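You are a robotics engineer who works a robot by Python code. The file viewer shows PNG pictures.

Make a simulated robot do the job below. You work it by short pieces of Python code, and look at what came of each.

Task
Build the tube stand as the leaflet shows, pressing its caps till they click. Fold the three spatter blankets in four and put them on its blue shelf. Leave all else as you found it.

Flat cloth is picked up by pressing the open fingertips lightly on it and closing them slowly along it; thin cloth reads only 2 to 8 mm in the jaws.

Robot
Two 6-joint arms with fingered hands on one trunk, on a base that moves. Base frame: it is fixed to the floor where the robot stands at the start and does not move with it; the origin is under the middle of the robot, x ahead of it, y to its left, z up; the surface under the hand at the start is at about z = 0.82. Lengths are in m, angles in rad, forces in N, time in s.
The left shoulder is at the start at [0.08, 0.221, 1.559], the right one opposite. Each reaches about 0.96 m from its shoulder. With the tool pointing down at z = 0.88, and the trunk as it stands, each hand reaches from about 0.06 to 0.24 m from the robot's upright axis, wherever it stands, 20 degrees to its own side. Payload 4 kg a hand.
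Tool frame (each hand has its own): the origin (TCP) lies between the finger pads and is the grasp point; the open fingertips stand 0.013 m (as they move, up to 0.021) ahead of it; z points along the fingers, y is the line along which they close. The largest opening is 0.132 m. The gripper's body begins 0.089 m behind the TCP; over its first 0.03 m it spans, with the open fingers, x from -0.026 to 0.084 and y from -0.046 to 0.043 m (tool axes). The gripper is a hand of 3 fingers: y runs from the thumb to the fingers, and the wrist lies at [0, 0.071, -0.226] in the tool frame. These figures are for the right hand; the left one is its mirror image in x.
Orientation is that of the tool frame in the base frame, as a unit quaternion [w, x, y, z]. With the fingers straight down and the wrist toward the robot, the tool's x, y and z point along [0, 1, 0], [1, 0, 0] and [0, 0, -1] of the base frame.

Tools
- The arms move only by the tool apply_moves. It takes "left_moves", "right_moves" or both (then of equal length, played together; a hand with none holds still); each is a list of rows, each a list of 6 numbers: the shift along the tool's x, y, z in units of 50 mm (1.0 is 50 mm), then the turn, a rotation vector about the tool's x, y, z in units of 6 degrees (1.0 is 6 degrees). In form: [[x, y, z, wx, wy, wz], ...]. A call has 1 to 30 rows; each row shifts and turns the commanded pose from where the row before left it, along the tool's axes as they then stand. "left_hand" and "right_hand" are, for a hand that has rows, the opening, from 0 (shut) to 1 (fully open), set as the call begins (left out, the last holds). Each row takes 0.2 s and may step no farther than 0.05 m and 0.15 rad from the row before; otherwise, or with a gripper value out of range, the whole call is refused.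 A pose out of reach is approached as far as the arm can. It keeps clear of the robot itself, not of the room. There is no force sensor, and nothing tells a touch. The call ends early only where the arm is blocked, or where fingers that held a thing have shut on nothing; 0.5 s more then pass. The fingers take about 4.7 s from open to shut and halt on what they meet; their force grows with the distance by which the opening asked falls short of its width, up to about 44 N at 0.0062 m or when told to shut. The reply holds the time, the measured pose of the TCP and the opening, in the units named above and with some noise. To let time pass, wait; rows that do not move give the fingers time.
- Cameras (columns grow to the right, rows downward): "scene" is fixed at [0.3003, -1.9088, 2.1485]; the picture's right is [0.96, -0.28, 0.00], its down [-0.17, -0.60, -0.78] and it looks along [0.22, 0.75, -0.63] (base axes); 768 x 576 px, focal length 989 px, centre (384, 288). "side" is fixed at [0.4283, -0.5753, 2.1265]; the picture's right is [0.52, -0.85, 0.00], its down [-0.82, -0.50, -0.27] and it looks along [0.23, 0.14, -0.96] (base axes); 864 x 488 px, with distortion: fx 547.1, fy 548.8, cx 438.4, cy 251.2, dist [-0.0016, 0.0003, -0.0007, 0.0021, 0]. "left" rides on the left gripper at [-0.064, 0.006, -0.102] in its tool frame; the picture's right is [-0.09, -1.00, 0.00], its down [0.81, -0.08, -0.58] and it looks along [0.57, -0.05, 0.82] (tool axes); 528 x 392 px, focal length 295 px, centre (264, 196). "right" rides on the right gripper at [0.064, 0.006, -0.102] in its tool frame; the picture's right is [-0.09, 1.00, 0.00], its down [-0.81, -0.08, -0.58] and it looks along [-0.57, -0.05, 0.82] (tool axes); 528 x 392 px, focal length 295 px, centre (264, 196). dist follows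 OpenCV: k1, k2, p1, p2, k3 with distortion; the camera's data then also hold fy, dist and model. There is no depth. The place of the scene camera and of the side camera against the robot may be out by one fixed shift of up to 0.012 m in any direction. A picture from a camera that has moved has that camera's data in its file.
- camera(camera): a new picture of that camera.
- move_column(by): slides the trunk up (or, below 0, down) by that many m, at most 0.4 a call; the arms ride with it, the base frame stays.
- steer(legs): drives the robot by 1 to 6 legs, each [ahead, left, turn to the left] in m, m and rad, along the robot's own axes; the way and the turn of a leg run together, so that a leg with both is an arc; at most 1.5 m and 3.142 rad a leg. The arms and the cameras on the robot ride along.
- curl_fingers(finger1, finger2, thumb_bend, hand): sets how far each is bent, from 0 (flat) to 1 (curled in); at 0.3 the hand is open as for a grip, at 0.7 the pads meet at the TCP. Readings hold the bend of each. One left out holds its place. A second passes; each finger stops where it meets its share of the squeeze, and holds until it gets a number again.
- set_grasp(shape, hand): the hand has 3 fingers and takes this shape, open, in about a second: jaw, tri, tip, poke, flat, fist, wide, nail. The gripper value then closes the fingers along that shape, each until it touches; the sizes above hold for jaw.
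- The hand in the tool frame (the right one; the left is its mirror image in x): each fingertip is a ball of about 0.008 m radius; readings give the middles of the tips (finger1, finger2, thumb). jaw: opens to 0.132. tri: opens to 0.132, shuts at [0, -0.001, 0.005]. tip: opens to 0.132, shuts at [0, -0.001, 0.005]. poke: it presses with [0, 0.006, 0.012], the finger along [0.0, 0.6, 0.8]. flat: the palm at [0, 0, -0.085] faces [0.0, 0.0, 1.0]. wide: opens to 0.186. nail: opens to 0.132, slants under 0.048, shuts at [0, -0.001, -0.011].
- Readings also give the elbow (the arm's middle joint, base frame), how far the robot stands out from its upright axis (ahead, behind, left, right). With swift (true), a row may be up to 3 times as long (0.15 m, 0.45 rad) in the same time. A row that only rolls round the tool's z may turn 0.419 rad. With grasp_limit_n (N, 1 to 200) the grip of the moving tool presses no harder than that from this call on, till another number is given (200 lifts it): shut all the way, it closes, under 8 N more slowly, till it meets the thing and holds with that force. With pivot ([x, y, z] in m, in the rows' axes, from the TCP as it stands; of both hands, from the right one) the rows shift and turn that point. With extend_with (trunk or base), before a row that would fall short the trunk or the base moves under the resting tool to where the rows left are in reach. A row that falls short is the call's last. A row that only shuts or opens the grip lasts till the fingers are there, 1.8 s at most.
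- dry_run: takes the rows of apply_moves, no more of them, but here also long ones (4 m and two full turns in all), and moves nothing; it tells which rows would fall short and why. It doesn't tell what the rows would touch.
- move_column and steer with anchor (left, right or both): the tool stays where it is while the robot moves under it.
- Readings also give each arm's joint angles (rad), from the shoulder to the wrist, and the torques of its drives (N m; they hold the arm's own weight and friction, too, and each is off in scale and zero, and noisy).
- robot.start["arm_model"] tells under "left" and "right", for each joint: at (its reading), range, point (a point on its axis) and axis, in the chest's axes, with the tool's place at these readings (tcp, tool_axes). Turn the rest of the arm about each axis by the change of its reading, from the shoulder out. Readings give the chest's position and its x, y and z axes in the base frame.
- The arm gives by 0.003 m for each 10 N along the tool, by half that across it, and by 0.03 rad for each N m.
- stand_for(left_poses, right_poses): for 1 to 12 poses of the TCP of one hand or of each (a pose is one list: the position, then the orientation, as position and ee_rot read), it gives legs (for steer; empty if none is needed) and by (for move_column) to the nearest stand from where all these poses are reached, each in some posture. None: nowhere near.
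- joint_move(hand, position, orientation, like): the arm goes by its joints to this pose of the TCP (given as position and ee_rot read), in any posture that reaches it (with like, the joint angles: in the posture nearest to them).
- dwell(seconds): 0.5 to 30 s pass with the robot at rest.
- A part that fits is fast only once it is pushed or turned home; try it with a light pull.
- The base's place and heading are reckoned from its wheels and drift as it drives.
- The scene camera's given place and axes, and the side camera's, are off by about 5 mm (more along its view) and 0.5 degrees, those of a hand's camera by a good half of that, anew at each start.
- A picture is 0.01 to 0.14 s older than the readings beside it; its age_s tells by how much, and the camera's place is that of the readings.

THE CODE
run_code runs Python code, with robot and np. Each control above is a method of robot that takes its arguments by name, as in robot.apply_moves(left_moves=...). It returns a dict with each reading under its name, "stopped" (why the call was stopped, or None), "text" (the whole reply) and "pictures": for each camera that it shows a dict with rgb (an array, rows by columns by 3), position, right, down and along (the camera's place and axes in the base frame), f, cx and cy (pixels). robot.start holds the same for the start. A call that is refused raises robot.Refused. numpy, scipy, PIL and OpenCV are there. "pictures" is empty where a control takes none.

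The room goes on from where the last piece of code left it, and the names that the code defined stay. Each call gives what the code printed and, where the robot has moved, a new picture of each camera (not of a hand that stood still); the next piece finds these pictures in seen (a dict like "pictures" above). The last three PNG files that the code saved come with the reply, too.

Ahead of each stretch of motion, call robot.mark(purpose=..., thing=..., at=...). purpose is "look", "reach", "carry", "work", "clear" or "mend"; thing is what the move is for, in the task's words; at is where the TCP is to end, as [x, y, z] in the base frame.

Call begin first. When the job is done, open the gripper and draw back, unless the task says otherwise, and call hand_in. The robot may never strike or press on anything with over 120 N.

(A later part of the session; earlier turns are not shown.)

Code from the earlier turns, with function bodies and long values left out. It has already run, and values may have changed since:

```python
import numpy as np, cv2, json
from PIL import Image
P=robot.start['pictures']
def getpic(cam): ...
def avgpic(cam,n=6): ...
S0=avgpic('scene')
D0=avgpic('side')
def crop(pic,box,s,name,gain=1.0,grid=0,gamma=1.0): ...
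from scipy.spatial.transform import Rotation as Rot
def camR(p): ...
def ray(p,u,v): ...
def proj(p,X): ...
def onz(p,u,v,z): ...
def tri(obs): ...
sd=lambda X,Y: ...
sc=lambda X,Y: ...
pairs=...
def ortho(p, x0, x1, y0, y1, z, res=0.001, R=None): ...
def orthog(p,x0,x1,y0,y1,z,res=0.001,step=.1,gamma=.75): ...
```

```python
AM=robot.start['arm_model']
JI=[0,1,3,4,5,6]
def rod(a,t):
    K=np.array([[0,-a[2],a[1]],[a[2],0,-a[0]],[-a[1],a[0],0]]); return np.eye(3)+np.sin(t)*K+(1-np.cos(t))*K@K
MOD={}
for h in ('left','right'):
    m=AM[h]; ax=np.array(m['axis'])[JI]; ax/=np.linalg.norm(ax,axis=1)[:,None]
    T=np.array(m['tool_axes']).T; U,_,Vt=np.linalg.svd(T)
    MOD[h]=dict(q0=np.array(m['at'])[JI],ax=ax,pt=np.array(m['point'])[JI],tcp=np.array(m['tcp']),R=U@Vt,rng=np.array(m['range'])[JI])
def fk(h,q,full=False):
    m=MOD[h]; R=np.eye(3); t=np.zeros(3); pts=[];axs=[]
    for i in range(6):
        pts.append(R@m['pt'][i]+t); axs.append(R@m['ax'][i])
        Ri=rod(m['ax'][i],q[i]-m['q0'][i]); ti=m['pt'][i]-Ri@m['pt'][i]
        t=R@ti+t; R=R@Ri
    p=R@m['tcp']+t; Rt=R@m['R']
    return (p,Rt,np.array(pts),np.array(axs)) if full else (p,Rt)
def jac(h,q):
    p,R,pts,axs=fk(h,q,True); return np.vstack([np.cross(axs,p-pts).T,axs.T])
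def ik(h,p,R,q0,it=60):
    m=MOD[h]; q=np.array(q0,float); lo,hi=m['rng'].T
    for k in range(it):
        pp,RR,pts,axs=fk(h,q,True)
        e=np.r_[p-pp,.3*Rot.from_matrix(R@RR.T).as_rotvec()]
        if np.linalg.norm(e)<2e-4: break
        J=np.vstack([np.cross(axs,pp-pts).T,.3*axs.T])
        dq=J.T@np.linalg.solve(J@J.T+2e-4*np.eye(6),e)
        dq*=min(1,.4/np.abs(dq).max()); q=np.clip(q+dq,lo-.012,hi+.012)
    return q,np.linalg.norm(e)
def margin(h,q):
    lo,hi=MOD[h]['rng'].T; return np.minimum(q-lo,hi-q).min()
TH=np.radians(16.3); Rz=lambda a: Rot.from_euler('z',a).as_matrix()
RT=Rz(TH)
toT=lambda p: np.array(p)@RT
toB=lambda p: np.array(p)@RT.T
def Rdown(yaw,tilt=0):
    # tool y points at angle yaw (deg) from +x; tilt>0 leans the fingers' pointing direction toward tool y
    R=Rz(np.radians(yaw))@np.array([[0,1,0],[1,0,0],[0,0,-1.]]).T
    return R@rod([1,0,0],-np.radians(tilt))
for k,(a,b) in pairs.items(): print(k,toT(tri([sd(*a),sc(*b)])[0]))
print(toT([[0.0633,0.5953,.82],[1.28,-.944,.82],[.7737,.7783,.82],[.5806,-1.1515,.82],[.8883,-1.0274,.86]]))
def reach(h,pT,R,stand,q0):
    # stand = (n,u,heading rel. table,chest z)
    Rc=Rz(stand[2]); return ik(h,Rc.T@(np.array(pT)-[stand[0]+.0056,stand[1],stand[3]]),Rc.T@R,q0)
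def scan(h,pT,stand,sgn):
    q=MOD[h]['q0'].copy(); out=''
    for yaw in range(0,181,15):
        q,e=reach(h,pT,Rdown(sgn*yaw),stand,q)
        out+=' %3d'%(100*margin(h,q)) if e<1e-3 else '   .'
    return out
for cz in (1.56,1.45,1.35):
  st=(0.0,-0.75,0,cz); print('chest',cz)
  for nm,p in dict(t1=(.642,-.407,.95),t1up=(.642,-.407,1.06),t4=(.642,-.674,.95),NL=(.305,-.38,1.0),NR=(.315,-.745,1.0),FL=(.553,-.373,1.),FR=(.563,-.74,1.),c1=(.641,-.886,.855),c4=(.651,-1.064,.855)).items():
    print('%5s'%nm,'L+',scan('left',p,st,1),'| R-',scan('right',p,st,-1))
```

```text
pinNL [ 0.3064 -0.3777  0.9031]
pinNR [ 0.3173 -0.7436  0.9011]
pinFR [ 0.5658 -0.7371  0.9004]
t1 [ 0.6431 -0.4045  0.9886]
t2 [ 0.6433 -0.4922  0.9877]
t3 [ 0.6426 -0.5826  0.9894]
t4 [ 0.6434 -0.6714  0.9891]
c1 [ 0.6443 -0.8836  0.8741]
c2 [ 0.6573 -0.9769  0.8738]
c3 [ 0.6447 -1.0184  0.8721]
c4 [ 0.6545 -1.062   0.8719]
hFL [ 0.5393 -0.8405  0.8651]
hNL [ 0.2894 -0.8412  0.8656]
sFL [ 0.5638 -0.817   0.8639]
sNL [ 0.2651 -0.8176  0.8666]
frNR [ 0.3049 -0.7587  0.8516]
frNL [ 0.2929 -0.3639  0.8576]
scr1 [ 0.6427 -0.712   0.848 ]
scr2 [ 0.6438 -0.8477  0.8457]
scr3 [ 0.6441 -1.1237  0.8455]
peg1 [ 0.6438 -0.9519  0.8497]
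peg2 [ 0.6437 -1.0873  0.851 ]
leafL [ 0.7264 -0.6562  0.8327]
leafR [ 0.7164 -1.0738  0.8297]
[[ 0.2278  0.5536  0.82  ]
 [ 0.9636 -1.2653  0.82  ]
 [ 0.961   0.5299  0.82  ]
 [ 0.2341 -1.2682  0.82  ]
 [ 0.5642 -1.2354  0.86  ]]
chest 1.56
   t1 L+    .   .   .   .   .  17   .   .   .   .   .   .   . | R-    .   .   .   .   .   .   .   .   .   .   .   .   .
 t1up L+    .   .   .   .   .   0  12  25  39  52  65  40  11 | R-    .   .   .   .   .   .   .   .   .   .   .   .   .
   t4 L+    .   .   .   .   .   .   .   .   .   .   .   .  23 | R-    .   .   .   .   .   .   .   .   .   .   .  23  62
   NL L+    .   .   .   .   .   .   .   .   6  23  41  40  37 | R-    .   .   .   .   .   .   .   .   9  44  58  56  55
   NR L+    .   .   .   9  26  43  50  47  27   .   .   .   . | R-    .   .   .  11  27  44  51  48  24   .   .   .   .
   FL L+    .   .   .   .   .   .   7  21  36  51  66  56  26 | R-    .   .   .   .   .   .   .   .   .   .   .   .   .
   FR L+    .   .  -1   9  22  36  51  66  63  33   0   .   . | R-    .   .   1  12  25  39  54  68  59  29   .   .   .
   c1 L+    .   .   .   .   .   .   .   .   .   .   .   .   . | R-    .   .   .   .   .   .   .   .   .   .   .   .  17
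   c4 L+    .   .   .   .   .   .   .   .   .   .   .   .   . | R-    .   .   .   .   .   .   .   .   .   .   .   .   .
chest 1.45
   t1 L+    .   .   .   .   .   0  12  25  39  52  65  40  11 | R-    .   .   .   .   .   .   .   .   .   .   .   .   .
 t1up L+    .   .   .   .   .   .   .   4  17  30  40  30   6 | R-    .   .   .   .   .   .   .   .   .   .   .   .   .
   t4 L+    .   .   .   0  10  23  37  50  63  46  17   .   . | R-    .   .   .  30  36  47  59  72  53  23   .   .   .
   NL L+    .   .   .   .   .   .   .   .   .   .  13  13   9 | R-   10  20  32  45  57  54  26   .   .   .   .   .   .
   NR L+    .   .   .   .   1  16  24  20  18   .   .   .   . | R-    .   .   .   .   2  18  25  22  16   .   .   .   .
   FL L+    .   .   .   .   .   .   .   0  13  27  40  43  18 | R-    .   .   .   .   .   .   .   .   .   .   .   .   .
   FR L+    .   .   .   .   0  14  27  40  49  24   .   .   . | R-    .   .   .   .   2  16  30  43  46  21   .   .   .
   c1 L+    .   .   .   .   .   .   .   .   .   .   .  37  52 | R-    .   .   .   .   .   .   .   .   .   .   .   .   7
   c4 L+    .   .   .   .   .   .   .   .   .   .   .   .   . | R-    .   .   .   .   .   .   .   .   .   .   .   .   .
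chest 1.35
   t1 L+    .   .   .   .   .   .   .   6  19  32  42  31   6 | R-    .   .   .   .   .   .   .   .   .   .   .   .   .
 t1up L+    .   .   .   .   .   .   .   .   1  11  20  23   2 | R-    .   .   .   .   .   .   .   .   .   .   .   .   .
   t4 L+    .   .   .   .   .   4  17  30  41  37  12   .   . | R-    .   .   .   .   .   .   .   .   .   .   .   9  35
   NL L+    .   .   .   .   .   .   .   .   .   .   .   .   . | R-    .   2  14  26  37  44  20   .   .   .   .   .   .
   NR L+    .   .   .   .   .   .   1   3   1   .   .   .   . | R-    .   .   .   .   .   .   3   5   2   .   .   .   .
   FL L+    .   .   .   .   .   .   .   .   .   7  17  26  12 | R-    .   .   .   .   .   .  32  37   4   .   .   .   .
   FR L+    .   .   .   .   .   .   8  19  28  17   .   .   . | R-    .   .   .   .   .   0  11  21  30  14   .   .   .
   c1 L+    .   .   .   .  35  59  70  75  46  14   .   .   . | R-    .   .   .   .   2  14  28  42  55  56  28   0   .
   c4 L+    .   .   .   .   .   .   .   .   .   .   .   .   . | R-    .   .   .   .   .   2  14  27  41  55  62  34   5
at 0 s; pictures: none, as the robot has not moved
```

```python
def wrap(a): return (a+np.pi)%(2*np.pi)-np.pi
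def sangle(a,u,v):
    u=u-a*(a@u); v=v-a*(a@v); return np.arctan2(a@np.cross(u,v),u@v)
def ika(h,p,R):
    m=MOD[h]; pt=m['pt']; ax=m['ax']; q0=m['q0']; lo,hi=m['rng'].T
    wt=m['R'].T@(pt[4]-m['tcp']); w=p+R@wt; S=pt[1]; out=[]
    l1=np.linalg.norm(pt[2]-S); l2=np.linalg.norm(pt[4]-pt[2]); d=np.linalg.norm(w-S)
    if d>l1+l2: return []
    b0=np.arccos((pt[2]-S)@(pt[4]-pt[2])/l1/l2); b=np.arccos(np.clip((d*d-l1*l1-l2*l2)/(2*l1*l2),-1,1))
    d3=b-b0; w3=pt[2]+rod(ax[2],d3)@(pt[4]-pt[2])
    for fl in (0,np.pi):
        d1=wrap(sangle(ax[0],pt[4]-S,w-S)+fl); R1=rod(ax[0],d1)
        d2=sangle(ax[1],w3-S,R1.T@(w-S)); R3=R1@rod(ax[1],d2)@rod(ax[2],d3)
        W=R3.T@R@m['R'].T; a6=W@ax[5]
        f=(pt[4]-pt[3]); f/=np.linalg.norm(f); s6=np.sign(ax[5]@(m['tcp']-pt[4]))
        ang=np.arccos(np.clip(f@a6*s6,-1,1)); a0=sangle(ax[4],f,ax[5]*s6)
        for s in (-1,1):
            d5=s*ang-a0; R5=rod(ax[4],d5); d4=sangle(ax[3],R5@ax[5],a6)
            R6=(rod(ax[3],d4)@R5).T@W; d6=sangle(ax[5],ax[4],R6@ax[4])
            q=q0+np.array([d1,d2,d3,d4,d5,d6]); q[[0,3,4,5]]=wrap(q[[0,3,4,5]]); out.append(q)
    return sorted(out,key=lambda q:-margin(h,q))
for h in MOD:
    q=np.array([.3,.5,1.,.7,-1.1,.9]); print(ika(h,*fk(h,q))[0])
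def reach(h,pT,R,stand,neg=True):
    Rc=Rz(stand[2]); s=ika(h,Rc.T@(np.array(pT)-[stand[0],stand[1],stand[3]])-[.0056,0,0],Rc.T@R)
    if neg: s=[q for q in s if q[4]<0]
    return s[0] if s else None
def scan(h,pT,stand,sgn,tilt=0):
    out=''
    for yaw in range(0,181,15):
        q=reach(h,pT,Rdown(sgn*yaw,tilt),stand)
        out+=' %3d'%(100*margin(h,q)) if q is not None and margin(h,q)>0 else '   .'
    return out
for cz in (1.56,1.48,1.40):
  st=(0.0,-0.75,0,cz); print('chest',cz)
  for nm,p in dict(t1=(.642,-.407,.95),t1up=(.642,-.407,1.06),t4=(.642,-.674,.95),NL=(.305,-.38,1.0),NR=(.315,-.745,1.0),FL=(.553,-.373,1.),FR=(.563,-.74,1.),c1=(.641,-.886,.855),c4=(.651,-1.064,.855)).items():
    print('%5s'%nm,'L+',scan('left',p,st,1),'| R-',scan('right',p,st,-1))
```

```text
[ 0.3     0.5     0.9998  0.7001 -1.1001  0.8999]
[ 0.3001  0.5     1.      0.7    -1.0999  0.8999]
chest 1.56
   t1 L+    .   .   .   .   .   .  43  52  65  79  85  54  18 | R-    .   .   .   .   .   .   .   .   .   .   .   .   .
 t1up L+    .   .   .   .   .   0  12  25  39  52  65  40  11 | R-    .   .   .   .   .   .   .   .   .   .   .   .   .
   t4 L+    .   .   .   .  42  52  63  77  91  61  26   .  23 | R-    .   .   .   .   .   .  36  60  72  34   .  23  62
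   NL L+    .   .   .   .   .   .   .   .   6  23  41  40  37 | R-    .   .  54  71  75  69  36   0   9  44  58  56  55
   NR L+    .   .   .   9  26  43  50  47  27   .  17  46  49 | R-    .   .   .  11  27  44  51  48  24   .  20  47  50
   FL L+    .   .   .   .   .   .   7  21  36  51  66  56  26 | R-    .   .   .   .   .   .   .   .   .   .   .   .   .
   FR L+    .   .   .   9  22  36  51  66  63  33   0   5  38 | R-    .   .   1  12  25  39  54  68  59  29   .  10  42
   c1 L+    .   .   .   .   .   .   .   .   .   .   .   .   . | R-    .   .   .   .   .   .   .   .  49  63  60   9  17
   c4 L+    .   .   .   .   .   .   .   .   .   .   .   .   . | R-    .   .   .   .   .   .   .   .   .   .  49  61  21
chest 1.48
   t1 L+    .   .   .   .   0   8  19  32  45  59  71  43  12 | R-    .   .   .   .   .   .   .   .   .   .   .   .   .
 t1up L+    .   .   .   .   .   .   .   9  23  36  47  33   7 | R-    .   .   .   .   .   .   .   .   .   .   .   .   .
   t4 L+    .   .   0   7  18  30  43  57  70  50  19   .  17 | R-    .   .   .   .  46  55  67  79  57  25   .  15  48
   NL L+    .   .   .   .   .   .   .   .   .   4  21  19  16 | R-   19  27  39  51  64  57  28   .   5  35  58  56  48
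   NR L+    .   .   .   .   7  24  30  27  21   .  12  26  29 | R-    .   .   .   .   9  25  31  28  18   .  14  28  31
   FL L+    .   .   .   .   .   .   .   4  19  33  47  47  20 | R-    .   .   .   .   .   .   .   .   .   .   .   .   .
   FR L+    .   .   .   .   5  19  34  47  52  26   .   2  30 | R-    .   .   .   .   8  22  36  50  49  23   .   6  34
   c1 L+    .   .   .   .   .   .   .   .   .  32   .  31   . | R-    .   .   .   .  34  49  60  73  87  75  42   3   9
   c4 L+    .   .   .   .   .   .   .   .   .   .   .   .   . | R-    .   .   .   .   .   .  41  61  73  86  82  49  11
chest 1.4
   t1 L+    .   .   .   .   .   .   2  15  29  42  53  36   8 | R-    .   .   .   .   .   .   .   .   .   .   .   .   .
 t1up L+    .   .   .   .   .   .   .   .   9  20  30  26   4 | R-    .   .   .   .   .   .   .   .   .   .   .   .   .
   t4 L+    .   .   .   .   0  13  27  40  52  41  15   .  13 | R-    .   .   7  14  24  36  48  60  47  19   .  11  40
   NL L+    .   .   .   .   .   .   .   .   .   .   0   3   . | R-    .  10  23  35  46  48  23   .   2  29  54  44  32
   NR L+    .   .   .   .   .   3  14  11   8   .   7  10  13 | R-    .   .   .   .   .   5  16  12  10   .   8  12  15
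   FL L+    .   .   .   .   .   .   .   .   3  17  28  38  15 | R-    .   .   .   .   .   .   .  30   6   2  34   .   .
   FR L+    .   .   .   .   .   4  17  29  39  20   .   0  24 | R-    .   .   .   .   .   7  20  32  41  17   .   3  27
   c1 L+    .   .   .   .   .   .  58  73  53  17   .  30  64 | R-    .   .   .   5  14  26  39  53  67  62  33   0   5
   c4 L+    .   .   .   .   .   .   .   .   .   .   .   .   . | R-    .   .   6   4   7  15  26  38  52  66  68  39   7
at 0 s; pictures: none, as the robot has not moved
```

```python
def Rside(h,tilt):
    c,s=np.cos(np.radians(tilt)),np.sin(np.radians(tilt)); g=-1 if h=='left' else 1
    z=np.array([0,g*c,-s]); y=np.array([0,g*s,c]); return np.array([np.cross(y,z),y,z]).T
def mg(h,p,R,st):
    q=reach(h,p,R,st)
    if q is None: return -1
    return min(margin(h,q),abs(q[4])-.1,q[2]-.25)
def bestyaw(h,ps,st,rng=range(45,166,15)):
    sg=1 if h=='left' else -1
    v=[(min(mg(h,p,Rdown(sg*y),st) for p in ps),y) for y in rng]; m=max(v); return '%3d@%3d'%(100*m[0],m[1])
for n0 in (-0.04,0.0,0.04):
 for u0 in (-.62,-.68,-.74):
  for cz in (1.56,1.48,1.42):
    st=(n0,u0,0,cz)
    s='n%.2f u%.2f z%.2f'%(n0,u0,cz)
    s+=' tubes '+' '.join([bestyaw('left',[(.643,-.492,.92),(.643,-.492,1.0)],st),bestyaw('left',[(.306,-.378,.93),(.306,-.378,1.0)],st),bestyaw('left',[(.643,-.405,.92),(.553,-.373,1.0)],st),
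       bestyaw('right',[(.643,-.583,.92),(.643,-.583,1.0)],st),bestyaw('right',[(.317,-.744,.93),(.317,-.744,1.0)],st),bestyaw('right',[(.643,-.671,.92),(.566,-.737,1.0)],st)])
    s+=' shelf %d %d %d %d'%tuple(100*np.array([mg('left',(.44,-.835,.85),Rside('left',35),st),mg('right',(.39,-1.22,.85),Rside('right',35),st),mg('left',(.46,-.365,1.02),Rside('left',35),st),mg('right',(.41,-.75,1.02),Rside('right',35),st)]))
    s+=' caps '+' '.join(bestyaw('right',[p],st) for p in [(.654,-1.06,.85),(.644,-.884,.85),(.553,-.373,.98),(.306,-.378,.98),(.317,-.744,1.02)])
    print(s)
```

```text
n-0.04 u-0.62 z1.56 tubes  52@135  40@135  56@150   7@165  46@105  42@135 shelf 5 -100 20 22 caps -100@165 -100@165  11@150  77@ 75  41@105
n-0.04 u-0.62 z1.48 tubes  59@120  20@120  48@135  57@120  26@105  50@120 shelf 76 -100 0 0 caps   8@165  62@150  52@105  58@ 75  22@105
n-0.04 u-0.62 z1.42 tubes  50@135   6@135  40@150  55@105  14@105  42@135 shelf 59 -100 -16 -16 caps  57@165  79@135  61@ 90  44@ 75   8@105
n-0.04 u-0.68 z1.56 tubes  53@135  43@135  56@150 -100@165  49@105  23@135 shelf 46 -100 20 27 caps -100@165 -100@165 -100@165  79@ 75  44@105
n-0.04 u-0.68 z1.48 tubes  65@135  23@135  56@150  35@120  29@105  57@120 shelf 71 -100 -1 4 caps  41@165  63@150 -11@135  67@ 75  25@105
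n-0.04 u-0.68 z1.42 tubes  52@135   8@150  41@150  52@105  17@105  43@120 shelf 53 41 -16 -12 caps  64@150  82@135  33@105  53@ 75  14@105
n-0.04 u-0.74 z1.56 tubes  59@150  47@150  52@165 -100@165  55@ 90 -100@165 shelf 63 -100 22 31 caps -100@165 -100@165 -100@165  60@150  50@ 90
n-0.04 u-0.74 z1.48 tubes  61@135  28@150  52@150 -100@165  36@105  47@120 shelf 65 51 0 8 caps  55@165  58@135 -100@165  67@ 75  31@105
n-0.04 u-0.74 z1.42 tubes  48@135  12@165  39@150  37@120  24@105  48@120 shelf 48 30 -14 -8 caps  75@150  75@120 -100@165  60@ 75  20@105
n0.00 u-0.62 z1.56 tubes  70@120  36@120  64@135  45@120  38@105  64@120 shelf 45 -100 17 22 caps -100@165  47@165  43@165  73@ 75  33@105
n0.00 u-0.62 z1.48 tubes  53@120  15@120  46@150  61@105  18@105  47@120 shelf 75 -100 -4 0 caps  55@165  78@135  67@ 90  59@ 75  13@105
n0.00 u-0.62 z1.42 tubes  46@135   1@120  39@150  49@120   4@105  39@135 shelf 56 11 -20 -18 caps  73@150  75@135  66@ 90  45@ 75   0@105
n0.00 u-0.68 z1.56 tubes  74@135  38@135  69@150  25@135  45@ 90  53@120 shelf 67 -100 16 26 caps -100@165  46@150 -100@165  74@ 60  39@ 90
n0.00 u-0.68 z1.48 tubes  59@135  17@135  51@150  58@105  24@ 90  54@120 shelf 69 27 -5 3 caps  67@165  82@135  41@105  60@ 75  20@ 90
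n0.00 u-0.68 z1.42 tubes  46@135   4@135  37@150  57@105  12@ 90  39@120 shelf 51 33 -21 -13 caps  83@150  79@135  56@165  53@ 75   7@ 90
n0.00 u-0.74 z1.56 tubes  73@135  42@150  66@150 -100@165  50@ 90  32@120 shelf 80 -100 17 31 caps  30@165  45@150 -100@165  71@ 75  45@ 90
n0.00 u-0.74 z1.48 tubes  54@135  22@150  47@150  43@120  31@ 90  51@120 shelf 64 45 -4 8 caps  74@150  78@135 -100@165  66@ 60  26@ 90
n0.00 u-0.74 z1.42 tubes  41@150   7@150  38@165  60@105  19@ 90  44@120 shelf 46 25 -19 -9 caps  73@150  72@120   9@120  57@150  15@ 90
n0.04 u-0.62 z1.56 tubes  67@120  30@120  61@135  63@105  35@ 90  64@120 shelf 64 -100 14 22 caps  26@165  68@150  64@165  67@ 60  29@ 90
n0.04 u-0.62 z1.48 tubes  50@135   8@120  46@150  57@105  13@ 90  45@120 shelf 73 -100 -7 0 caps  78@165  84@135  73@ 90  57@150   8@ 90
n0.04 u-0.62 z1.42 tubes  43@135  -5@120  37@150  44@120   0@ 90  37@135 shelf 55 32 -24 -19 caps  74@150  69@135  62@ 90  46@ 75  -4@ 90
n0.04 u-0.68 z1.56 tubes  72@135  33@135  68@150  52@120  37@ 90  68@120 shelf 82 -100 13 27 caps  49@165  64@135  28@150  74@ 60  33@ 75
n0.04 u-0.68 z1.48 tubes  55@135  11@135  48@150  65@105  18@ 75  52@120 shelf 68 36 -9 4 caps  84@150  87@135  60@165  57@ 60  13@ 75
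n0.04 u-0.68 z1.42 tubes  41@135  -2@135  33@150  52@105   3@ 90  37@120 shelf 50 28 -25 -14 caps  76@150  75@135  64@ 75  50@150   0@ 90
n0.04 u-0.74 z1.56 tubes  68@135  36@150  62@150  26@165  47@ 75  56@120 shelf 89 24 13 32 caps  57@165  65@135 -100@165  69@ 60  41@ 75
n0.04 u-0.74 z1.48 tubes  49@135  17@150  45@165  63@105  27@ 75  47@105 shelf 64 40 -8 9 caps  83@150  83@120  10@135  67@ 60  22@ 75
n0.04 u-0.74 z1.42 tubes  40@150   1@150  39@165  57@105  13@ 75  40@120 shelf 47 20 -24 -9 caps  72@150  68@120  40@150  53@ 60   7@ 75
at 0 s; pictures: none, as the robot has not moved
```

```python
def Rq(q): return Rot.from_quat([q[1],q[2],q[3],q[0]]).as_matrix()
def tips(r,h): return np.array(r[h+'_position'])+np.array(r[h+'_fingertips'])@Rq(r[h+'_ee_rot']).T
R0=avgpic('right'); L0=avgpic('left')
def overlay(p,pts,box,s,name=None,rad=None,gamma=.75):
    a=(255*(p['rgb']/255.)**gamma).astype(np.uint8)
    im=np.array(Image.fromarray(a).crop(box).resize((int((box[2]-box[0])*s),int((box[3]-box[1])*s)),Image.BICUBIC))
    for X in pts:
        u,v=proj(p,X); c=(int((u-box[0])*s*16),int((v-box[1])*s*16))
        cv2.circle(im,c,24,(0,255,0),-1,cv2.LINE_AA,4)
        if rad: cv2.circle(im,c,int(16*s*rad*p['f']/((np.array(X)-p['position'])@p['along'])),(255,255,0),1,cv2.LINE_AA,4)
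    if name: Image.fromarray(im).save(name)
    return im
tp=list(tips(robot.start,'right'))+list(tips(robot.start,'left'))
a=overlay(S0,tp,(240,195,350,255),8,rad=.008); b=overlay(D0,tp,(290,205,400,295),8,rad=.008); c=overlay(D0,tp,(140,110,250,200),8,rad=.008)
Image.fromarray(np.vstack([a,b])).save('a.png')
overlay(R0,tp+[[0.6368,-0.2005,0.901],[0.4001,-0.2765,0.9031],[0.5132,-0.6247,0.9011],[0.7499,-0.5487,0.9004],[.7308,-.2077,.848]],(0,0,528,392),2.5,'b.png',rad=.008)
Image.fromarray(c).save('c.png')
print(tri([(R0,336,85),sc(399,196)]))
print(tri([(L0,295,126),(D0,628/3.2,30+486/3.2),(S0,30+770/3.5,60+364/3.5)]),onz(L0,295,126,.822))
```

```text
Traceback (most recent call last):
  File "code7", line 17, in <module>
    overlay(R0,tp+[[0.6368,-0.2005,0.901],[0.4001,-0.2765,0.9031],[0.5132,-0.6247,0.9011],[0.7499,-0.5487,0.9004],[.7308,-.2077,.848]],(0,0,528,392),2.5,'b.png',rad=.008)
    ~~~~~~~^^^^^^^^^^^^^^^^^^^^^^^^^^^^^^^^^^^^^^^^^^^^^^^^^^^^^^^^^^^^^^^^^^^^^^^^^^^^^^^^^^^^^^^^^^^^^^^^^^^^^^^^^^^^^^^^^^^^^^^^^^^^^^^^^^^^^^^^^^^^^^^^^^^^^^^^^^^^^^^
  File "code7", line 11, in overlay
    if rad: cv2.circle(im,c,int(16*s*rad*p['f']/((np.array(X)-p['position'])@p['along'])),(255,255,0),1,cv2.LINE_AA,4)
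            ~~~~~~~~~~^^^^^^^^^^^^^^^^^^^^^^^^^^^^^^^^^^^^^^^^^^^^^^^^^^^^^^^^^^^^^^^^^^^^^^^^^^^^^^^^^^^^^^^^^^^^^^^^
cv2.error: OpenCV(4.12.0) /io/opencv/modules/imgproc/src/drawing.cpp:1912: error: (-215:Assertion failed) radius >= 0 && thickness <= MAX_THICKNESS && 0 <= shift && shift <= XY_SHIFT in function 'circle'
at 0 s; pictures: a.png
```

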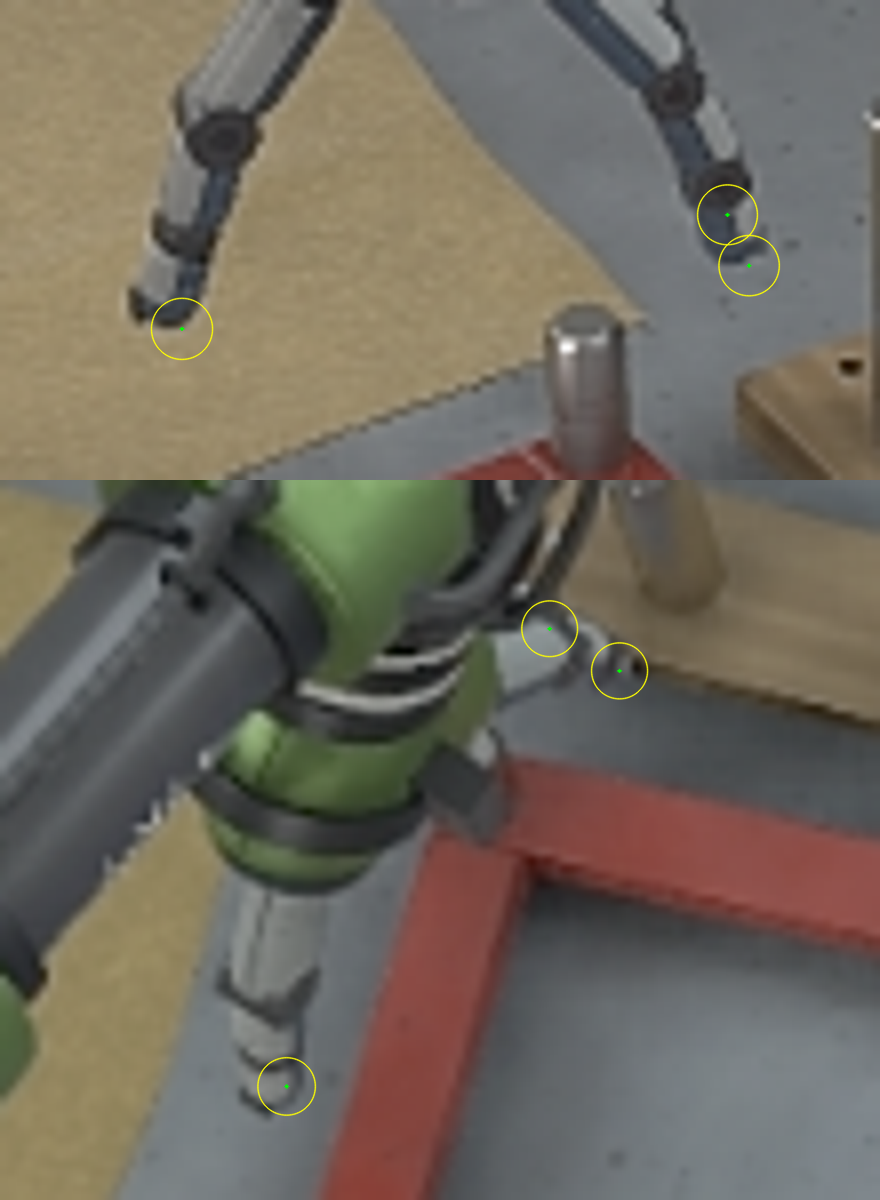

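```python
def overlay(p,pts,box,s,name=None,rad=None,gamma=.75,curves=()):
    a=(255*(p['rgb']/255.)**gamma).astype(np.uint8)
    im=np.array(Image.fromarray(a).crop(box).resize((int((box[2]-box[0])*s),int((box[3]-box[1])*s)),Image.BICUBIC))
    for X in pts:
        dep=(np.array(X)-p['position'])@p['along']
        if dep<.01: continue
        u,v=proj(p,X); c=(int(((u-box[0])*s-.5)*16),int(((v-box[1])*s-.5)*16))
        cv2.circle(im,c,24,(0,255,0),-1,cv2.LINE_AA,4)
        if rad: cv2.circle(im,c,int(16*s*rad*p['f']/dep),(255,255,0),1,cv2.LINE_AA,4)
    for C in curves:
        C=np.array(C)
        if ((C-p['position'])@p['along']).min()<.01: continue
        uv=((proj(p,C)-box[:2])*s-.5)*16
        cv2.polylines(im,[uv.astype(np.int32)],False,(0,255,0),1,cv2.LINE_AA,4)
    if name: Image.fromarray(im).save(name)
    return im
X,e=tri([(S0,240+165/8,195+300/8),(D0,290+268/8,205+(1088-480)/8)]); print(X-tp[2],e)
overlay(R0,tp+[[0.6368,-0.2005,0.901],[0.4001,-0.2765,0.9031],[0.5132,-0.6247,0.9011],[0.7499,-0.5487,0.9004],[.7308,-.2077,.848]],(0,0,528,392),2.5,'b.png',rad=.008)
Image.fromarray(c).save('c.png')
print(tri([(R0,336,85),sc(399,196)]))
print(tri([(L0,295,126),(D0,628/3.2,30+486/3.2),(S0,30+770/3.5,60+364/3.5)]),onz(L0,295,126,.822))
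```

```text
[-0.0036  0.0013  0.0089] [0.0002 0.0002]
(array([ 0.6364, -0.1978,  0.9011]), array([0.0005, 0.0005]))
(array([0.5732, 0.2392, 0.8327]), array([0.0024, 0.0009, 0.0016])) [0.574  0.2426 0.822 ]
at 0 s; pictures: b.png, c.png
```

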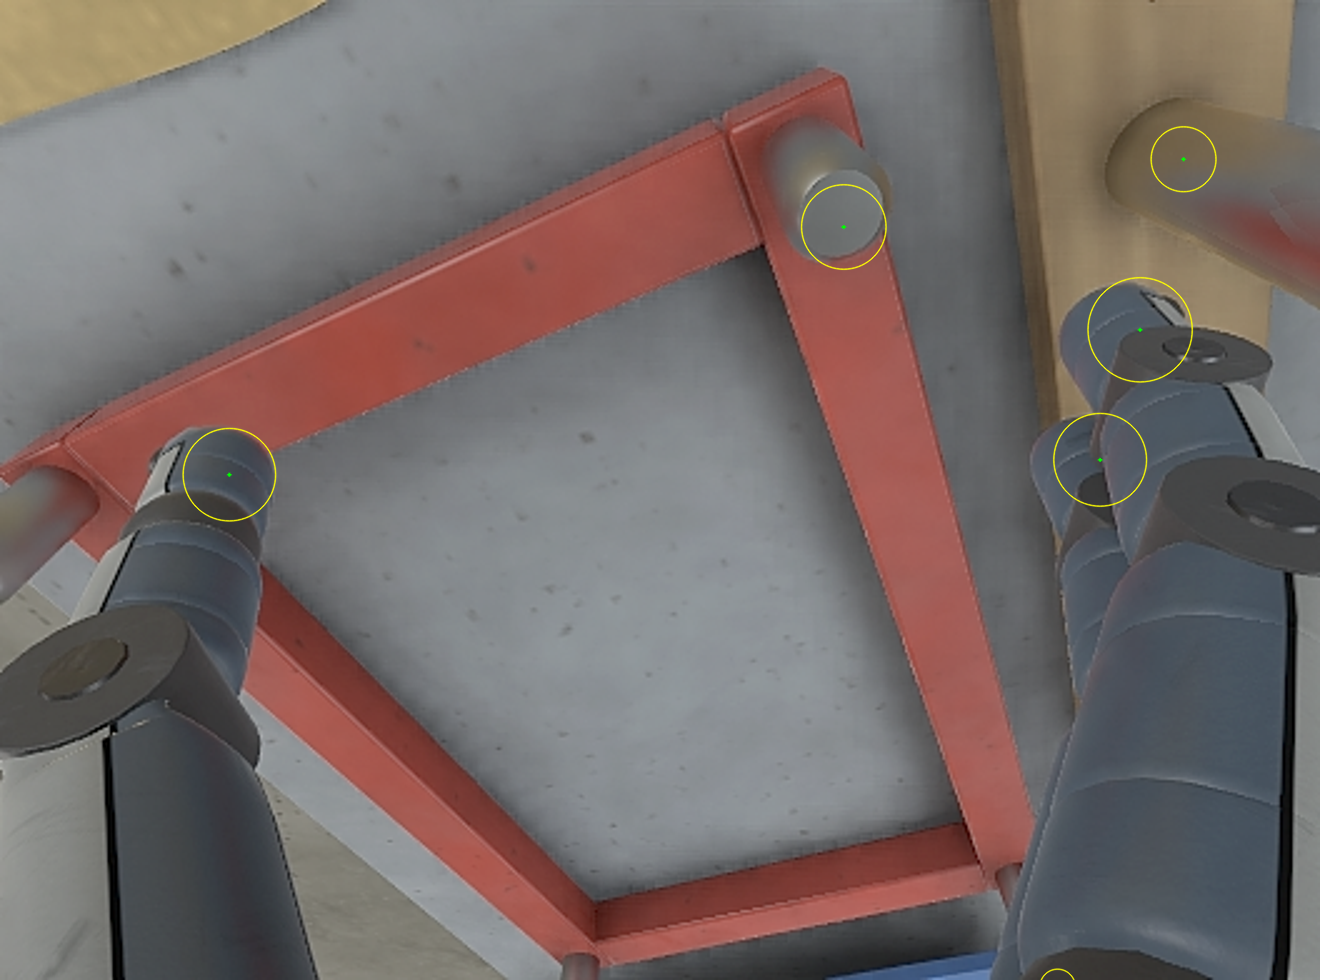

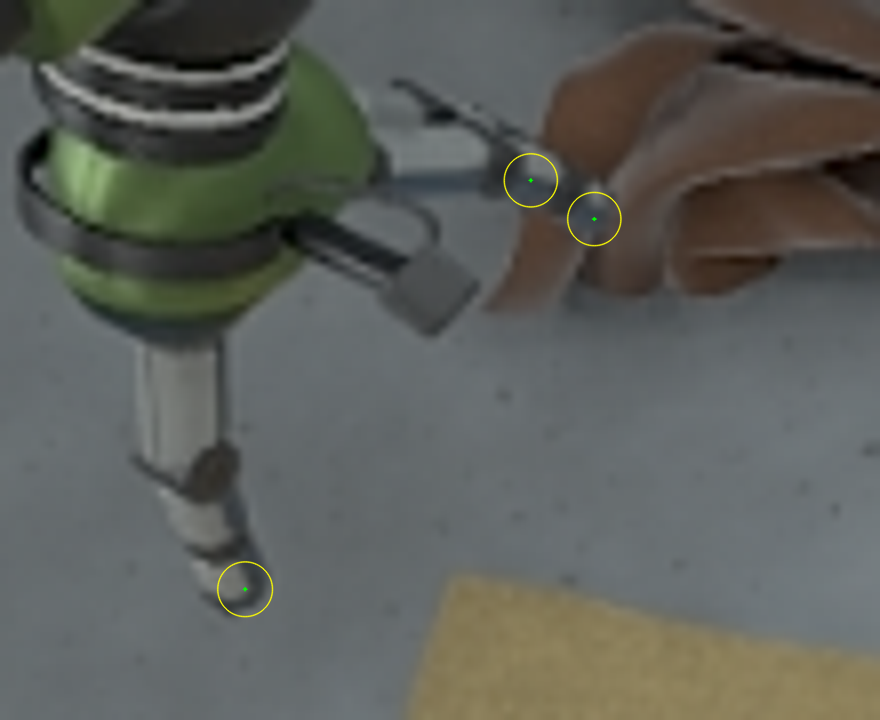

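```python
from scipy.spatial.transform import Slerp
LAST=robot.start
def rd():
    global LAST
    r=robot.camera(camera='left')
    if 'left_position' in r: LAST=r
    return r
r=rd(); print(r.keys())
def pose(h,r=None):
    r=r or LAST; return np.array(r[h+'_position']),Rq(r[h+'_ee_rot'])
def qnow(h,r=None): return np.array((r or LAST)[h+'_joint angles'])[JI]
def chest(r=None):
    r=r or LAST; M=np.array(r['chest axes']).T; U,_,Vt=np.linalg.svd(M); return np.array(r['chest position']),U@Vt
def dense(wps,rnd=0.04,N=400):
    # polyline of (p,R) with rounded corners; returns dense poses
    ps=np.array([w[0] for w in wps],float); Rs=Rot.from_matrix([w[1] for w in wps])
    L=np.array([max(np.linalg.norm(ps[i+1]-ps[i]),(Rs[i].inv()*Rs[i+1]).magnitude()/3,1e-5) for i in range(len(ps)-1)])
    return ps,Rs,L
def plan(W,v=0.04,rnd=0.035,nmin=1,ease=True):
    # W: {hand:[(p,R),...]} incl. start, equal numbers of waypoints; returns {hand:[poses]} one per row
    D={h:dense(w) for h,w in W.items()}
    L=np.max([d[2] for d in D.values()],0); S=np.r_[0,np.cumsum(L)]; T=S[-1]
    def at(h,s):
        ps,Rs,_=D[h]; sl=Slerp(S,Rs); lin=lambda x:(np.array([np.interp(x,S,ps[:,k]) for k in range(3)]),sl(min(max(x,0),T)))
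        for i in range(1,len(S)-1):
            r_=min(rnd,L[i-1]/2,L[i]/2)
            if abs(s-S[i])<r_:
                t=(s-S[i]+r_)/(2*r_); a,b,c=lin(S[i]-r_),lin(S[i]),lin(S[i]+r_)
                ab=a[1]*Rot.from_rotvec(t*(a[1].inv()*b[1]).as_rotvec()); bc=b[1]*Rot.from_rotvec(t*(b[1].inv()*c[1]).as_rotvec())
                return (1-t)**2*a[0]+2*t*(1-t)*b[0]+t*t*c[0],(ab*Rot.from_rotvec(t*(ab.inv()*bc).as_rotvec())).as_matrix()
        p,R=lin(s); return p,R.as_matrix()
    n=max(nmin,int(np.ceil(T/v)))
    w=np.ones(n)
    if ease and n>=3:
        w=np.r_[.45,.85,np.ones(n-3),.8,.35]
    ss=np.cumsum(w)/w.sum()*T
    return {h:[at(h,s) for s in ss] for h in W}
def torows(start,poses):
    p,R=start; rows=[]
    for p2,R2 in poses:
        rows.append([float(x) for x in np.r_[R.T@(p2-p)/.05,np.degrees(Rot.from_matrix(R.T@R2).as_rotvec())/6]]); p,R=p2,R2
    return rows
def chk(h,poses,r=None,dz=0):
    c,Rc=chest(r); c=c+[0,0,dz]; q=qnow(h,r); worst=9; jump=0; qs=[]
    for p,R in poses:
        s=ika(h,Rc.T@(p-c),Rc.T@R)
        if not s: return -9,9,qs
        q2=min(s,key=lambda x:np.abs(x-q).sum()); jump=max(jump,np.abs(q2-q).max()); q=q2; worst=min(worst,margin(h,q)); qs.append(q)
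    return round(worst,2),round(jump,2),qs
CMD={}
def show(r=None,hs=('left','right')):
    r=r or LAST
    for h in hs:
        p,R=pose(h,r); s='%s T%s w%.4f'%(h,toT(p),r[h+'_gripper_width'])
        if h in CMD: s+=' err(mm) %s rot(deg) %s'%(np.round(1000*toT(p-CMD[h][0]),1),np.round(np.degrees(toT(Rot.from_matrix(R@CMD[h][1].T).as_rotvec())),1))
        print(s)
    if r.get('stopped'): print('STOPPED',r['stopped'])
def go(left=None,right=None,lh=None,rh=None,v=.04,rnd=.035,nmin=1,dry=False,ease=True,quiet=False,force=False,**kw):
    # waypoints in the bench frame
    global LAST
    W={}
    for h,w in (('left',left),('right',right)):
        if w is not None:
            W[h]=[CMD[h]]+[(toB(p),RT@R) for p,R in w]
    PL=plan(W,v,rnd,nmin,ease); rows={h:torows(CMD[h],PL[h]) for h in W}; n=len(next(iter(rows.values())))
    for h in W:
        m,j,qs=chk(h,PL[h])
        if dry or not quiet: print(h,'rows',n,'margin',m,'jump',j,'q',np.round(qs[-1],2) if qs else None)
        if not dry and not force and (m<-0.03 or j>.7): raise RuntimeError('path not reachable %s %s %s'%(h,m,j))
    if dry:
        if dry==2: print(robot.dry_run(**{h+'_moves':rows[h][:30] for h in W})['text'])
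        return
    k=int(np.ceil(n/30)); cuts=np.linspace(0,n,k+1).astype(int)
    for a,b in zip(cuts[:-1],cuts[1:]):
        args={h+'_moves':rows[h][a:b] for h in W}
        if lh is not None and a==0: args['left_hand']=float(lh)
        if rh is not None and a==0: args['right_hand']=float(rh)
        r=robot.apply_moves(**args,**kw); LAST=r
        for h in W: CMD[h]=PL[h][b-1]
        if r['stopped']: print(r['text']); break
    if not quiet or r['stopped']: show(r,list(W))
    return r
def sync(hs=('left','right')):
    for h in hs: CMD[h]=pose(h)
def cT(h): return toT(CMD[h][0]),RT.T@CMD[h][1]
def mT(h,r=None): p,R=pose(h,r); return toT(p),RT.T@R
def mark(purpose,thing,pT): robot.mark(purpose=purpose,thing=thing,at=[float(x) for x in toB(pT)])
sync()
# ready poses, given relative to the robot
rel=lambda p,R:(toT(p),RT.T@R)
Lw=[rel((.59,.221,1.02),Rdown(15)),rel((.57,.22,1.10),Rdown(135))]
Rw=[rel((.585,-.221,1.03),Rdown(-10)),rel((.54,-.14,1.10),Rdown(-110))]
go(Lw,Rw,dry=2)
```

```text
dict_keys(['stopped', 'text', 'taken', 'pictures'])
left rows 21 margin -0.29 jump 0.19 q [ 0.11  0.23  1.82  0.53 -1.57  2.37]
right rows 21 margin -0.35 jump 0.21 q [-0.03  0.21  1.84  0.65 -1.71  2.16]
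left hand would fall short: row 1, 2, 3, 4, 5, 6, 7, 8, 10 (row 1: joint 5 at its end (1 is at the shoulder); short by 0.015 m and 0.052 rad; another posture of the arm reaches the last pose; with extend_with the robot looks for a place from which the rows are in reach)
right hand would fall short: row 1, 2, 3, 4, 5, 6, 7, 8, 9, 10, 11, 12, 13, 14, 15, 16, 17, 18, 19, 20 (row 1: joint 5 at its end (1 is at the shoulder); short by 0.017 m and 0.035 rad; another posture of the arm reaches the last pose; with extend_with the robot looks for a place from which the rows are in reach)
left fingertips at the last pose, as now bent (base frame): [[0.524, 0.281, 1.095], [0.507, 0.264, 1.095], [0.621, 0.167, 1.097]]
right fingertips at the last pose, as now bent (base frame): [[0.524, -0.213, 1.097], [0.501, -0.205, 1.097], [0.563, -0.069, 1.098]]
at 0 s; pictures: scene, side
```

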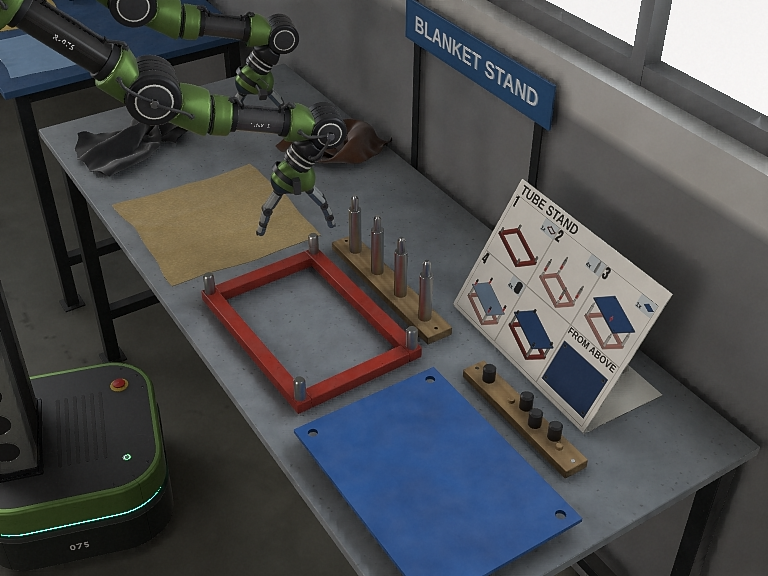

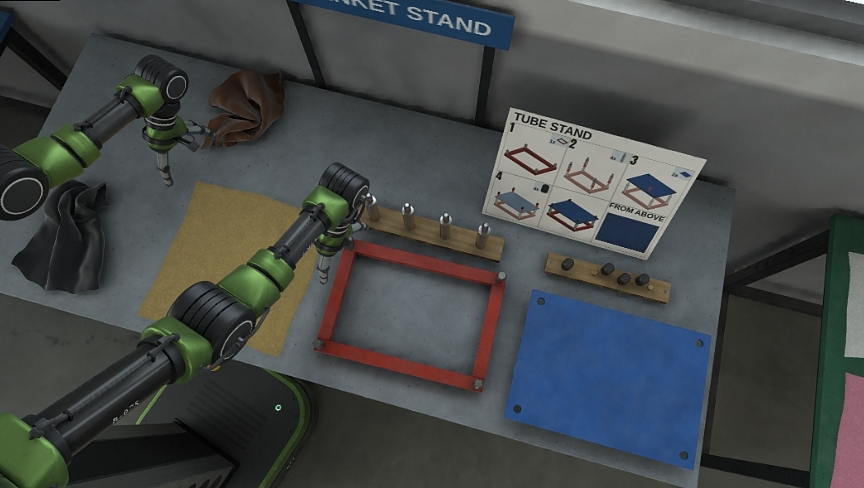

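```python
def jpath(h,pT,RTl,n=6,start=None,qs=None,bump=0):
    # bench-frame waypoints along a joint-space line from the present commanded pose
    c,Rc=chest(); p0,R0_=CMD[h] if start is None else (toB(start[0]),RT@start[1])
    qa=min(ika(h,Rc.T@(p0-c),Rc.T@R0_),key=lambda x:np.abs(x-(qnow(h) if qs is None else qs)).sum())
    sol=ika(h,Rc.T@(toB(pT)-c),Rc.T@RT@RTl); qb=min(sol,key=lambda x:np.abs(x-qa).sum()+(100 if margin(h,x)<0 else 0))
    out=[]
    for t in np.linspace(0,1,n+1)[1:-1]:
        p,R=fk(h,qa+(qb-qa)*t); out.append((toT(c+Rc@p)+[0,0,bump*4*t*(1-t)],RT.T@Rc@R))
    return out+[(np.array(pT,float),RTl)]
Lw=jpath('left',*rel((.57,.22,1.10),Rdown(135))); Rw=jpath('right',*rel((.54,-.14,1.10),Rdown(-110)))
for p,R in Rw: print(toB(p),toB(p+R@[0,.074,.005]),toB(p+R@[0,-.075,.005]))
for p,R in Lw: print(toB(p))
go(Lw,Rw,dry=2)
```

```text
[ 0.6269 -0.2246  0.9539] [ 0.6971 -0.2475  0.9611] [ 0.5571 -0.2027  0.9367]
[ 0.6363 -0.2245  0.9744] [ 0.6939 -0.2683  0.9907] [ 0.5798 -0.1824  0.9482]
[ 0.6297 -0.2175  0.9999] [ 0.6681 -0.2779  1.0194] [ 0.5925 -0.159   0.9707]
[ 0.6096 -0.2012  1.0287] [ 0.6256 -0.2719  1.0445] [ 0.5946 -0.1322  1.003 ]
[ 0.579  -0.175   1.0612] [ 0.5729 -0.2486  1.068 ] [ 0.5858 -0.1021  1.0445]
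[ 0.54 -0.14  1.1 ] [ 0.5147 -0.2095  1.095 ] [ 0.5657 -0.0695  1.095 ]
[0.6315 0.2455 0.9541]
[0.643  0.2658 0.9759]
[0.6371 0.2759 1.0021]
[0.6191 0.272  1.03  ]
[0.5954 0.2528 1.0612]
[0.57 0.22 1.1 ]
left rows 22 margin 0.02 jump 0.12 q [ 0.11  0.23  1.82  0.53 -1.57  2.37]
right rows 22 margin 0.02 jump 0.11 q [-0.03  0.21  1.84  0.65 -1.71  2.16]
every row is in reach
left fingertips at the last pose, as now bent (base frame): [[0.524, 0.281, 1.096], [0.507, 0.264, 1.096], [0.621, 0.167, 1.098]]
right fingertips at the last pose, as now bent (base frame): [[0.524, -0.214, 1.096], [0.501, -0.205, 1.096], [0.563, -0.07, 1.097]]
at 0 s; pictures: scene, side
```

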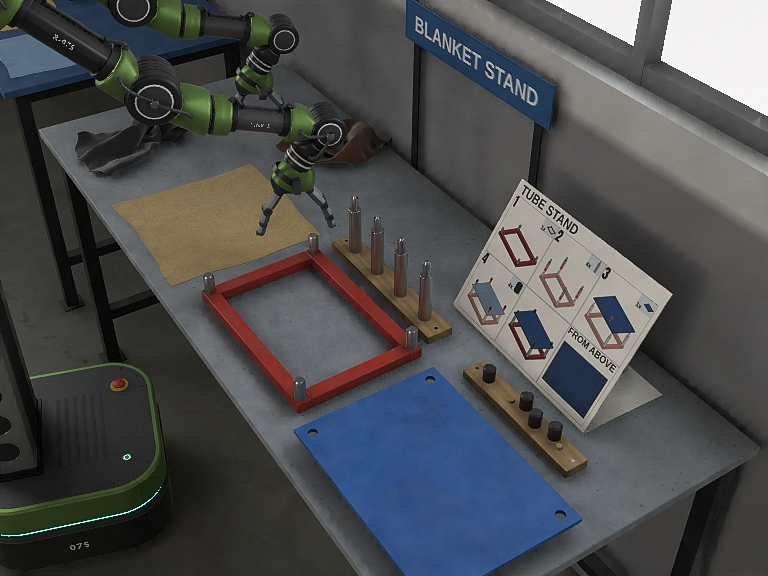

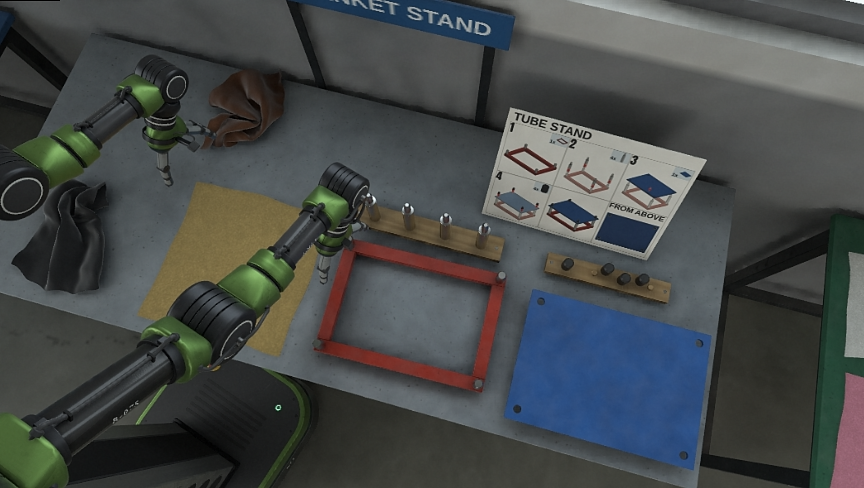

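```python
Rw=[(p+toT([-dx,0,0]),R) for (p,R),dx in zip(Rw,[.012,.02,.02,.012,.005,0])]
mark('reach','tubes',(.61,-.45,1.10))
r=go(Lw,Rw,lh=.45,rh=.45)
PICS=[]
def snap(cams=('left','right','side','scene'),n=3,tag=''):
    d={c:avgpic(c,n) for c in cams}; d['r']=LAST; d['tag']=tag; PICS.append(d); return d
A1=snap(tag='ready0')
print(r['text'])
def leg(nT,uT,hT=0):
    x,y,h=LAST['robot x, y, heading']; tgt=toB([nT,uT,0]); th=TH+hT-h
    d=Rz(-h-th/2)@(tgt-[x,y,0]); k=(th/2)/np.sin(th/2) if abs(th)>1e-6 else 1
    return [float(d[0]*k),float(d[1]*k),float(th)]
print(leg(.04,-.67))
r=robot.steer(legs=[leg(.04,-.67)]); LAST=r; sync(); print(r['text']); show()
A2=snap(tag='readyA')
```

```text
left rows 22 margin 0.02 jump 0.12 q [ 0.11  0.23  1.82  0.53 -1.57  2.37]
right rows 22 margin 0.01 jump 0.11 q [-0.03  0.21  1.84  0.65 -1.71  2.16]
left T[0.6059 0.052  1.1012] w0.0592 err(mm) [-3.   0.9  1.2] rot(deg) [-0.2 -0.3  0. ]
right T[ 0.4765 -0.2854  1.1009] w0.0589 err(mm) [-2.5  0.5  0.9] rot(deg) [-0.1  0.2  0.2]
time_s: 5.8
left_position: [0.5669, 0.22, 1.1012]
left_ee_rot: [0.002, -0.383, 0.924, -0.002]
left_gripper_width: 0.0592
left_shape: jaw
left_bend: [0.52, 0.52, 0.52]
left_fingertips: [[-0.0126, 0.0369, 0.0049], [0.0116, 0.0377, 0.0055], [-0.0003, -0.0392, 0.0045]]
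left_joint angles: [0.113, 0.211, 0.0, 1.848, 0.529, -1.571, 2.377]
left_joint torques: [0.98, 9.91, -1.05, 5.07, 0.37, 0.33, -0.04]
left_elbow: [0.195, 0.234, 1.2009]
right_position: [0.5375, -0.1402, 1.1009]
right_ee_rot: [0.001, 0.985, -0.172, -0.001]
right_gripper_width: 0.0589
right_shape: jaw
right_bend: [0.52, 0.52, 0.52]
right_fingertips: [[0.0121, 0.0371, 0.0049], [-0.0118, 0.0367, 0.0048], [0.0001, -0.0379, 0.0039]]
right_joint angles: [-0.033, 0.201, 0.0, 1.864, 0.649, -1.724, 2.164]
right_joint torques: [0.76, 15.39, 0.96, 7.26, 0.47, 0.0, -0.19]
right_elbow: [0.192, -0.217, 1.199]
left joints allow a turn about the tool's z of: [0.698, -0.524]
right joints allow a turn about the tool's z of: [0.873, -0.524]
trunk travel left (down, up): [-0.812, 0.028]
robot x, y, heading: [0.0012, 0.0002, 0.001]
stands out: [0.63, 0.29, 0.33, 0.3]
chest position: [0.0037, 0.0002, 1.5592]
chest axes: [[1.0, 0.0, -0.0024], [0.0, 1.0, -0.0001], [0.0024, 0.0001, 1.0]]
[0.13348012876467993, -0.659864458331631, 0.2834886680750757]
time_s: 9.8
left_position: [0.7092, -0.2594, 1.1012]
left_ee_rot: [0.002, -0.51, 0.86, -0.002]
left_gripper_width: 0.0592
left_shape: jaw
left_bend: [0.52, 0.52, 0.52]
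left_fingertips: [[-0.0126, 0.0369, 0.0049], [0.0116, 0.0377, 0.0055], [-0.0003, -0.0392, 0.0045]]
left_joint angles: [0.113, 0.211, 0.0, 1.848, 0.529, -1.571, 2.377]
left_joint torques: [1.02, 9.69, -0.35, 4.84, 0.38, 0.45, -0.1]
left_elbow: [0.349, -0.352, 1.201]
right_position: [0.7821, -0.6138, 1.1013]
right_ee_rot: [0.001, 1.0, -0.031, -0.001]
right_gripper_width: 0.0589
right_shape: jaw
right_bend: [0.52, 0.52, 0.52]
right_fingertips: [[0.0121, 0.0371, 0.0049], [-0.0118, 0.0367, 0.0048], [0.0001, -0.0379, 0.0039]]
right_joint angles: [-0.031, 0.201, 0.0, 1.864, 0.649, -1.726, 2.164]
right_joint torques: [0.62, 16.3, 0.82, 6.89, 0.39, 0.06, -0.22]
right_elbow: [0.472, -0.786, 1.199]
trunk travel left (down, up): [-0.812, 0.028]
robot x, y, heading: [0.2293, -0.6294, 0.287]
stands out: [0.63, 0.29, 0.33, 0.29]
chest position: [0.23, -0.6279, 1.5592]
chest axes: [[0.9599, 0.2805, -0.0022], [-0.2805, 0.9599, -0.0016], [0.0016, 0.0021, 1.0]]
left T[ 0.6079 -0.448   1.1012] w0.0592 err(mm) [0. 0. 0.] rot(deg) [0. 0. 0.]
right T[ 0.5784 -0.8086  1.1013] w0.0589 err(mm) [0. 0. 0.] rot(deg) [0. 0. 0.]
at 10 s; pictures: scene, right, left, side
```

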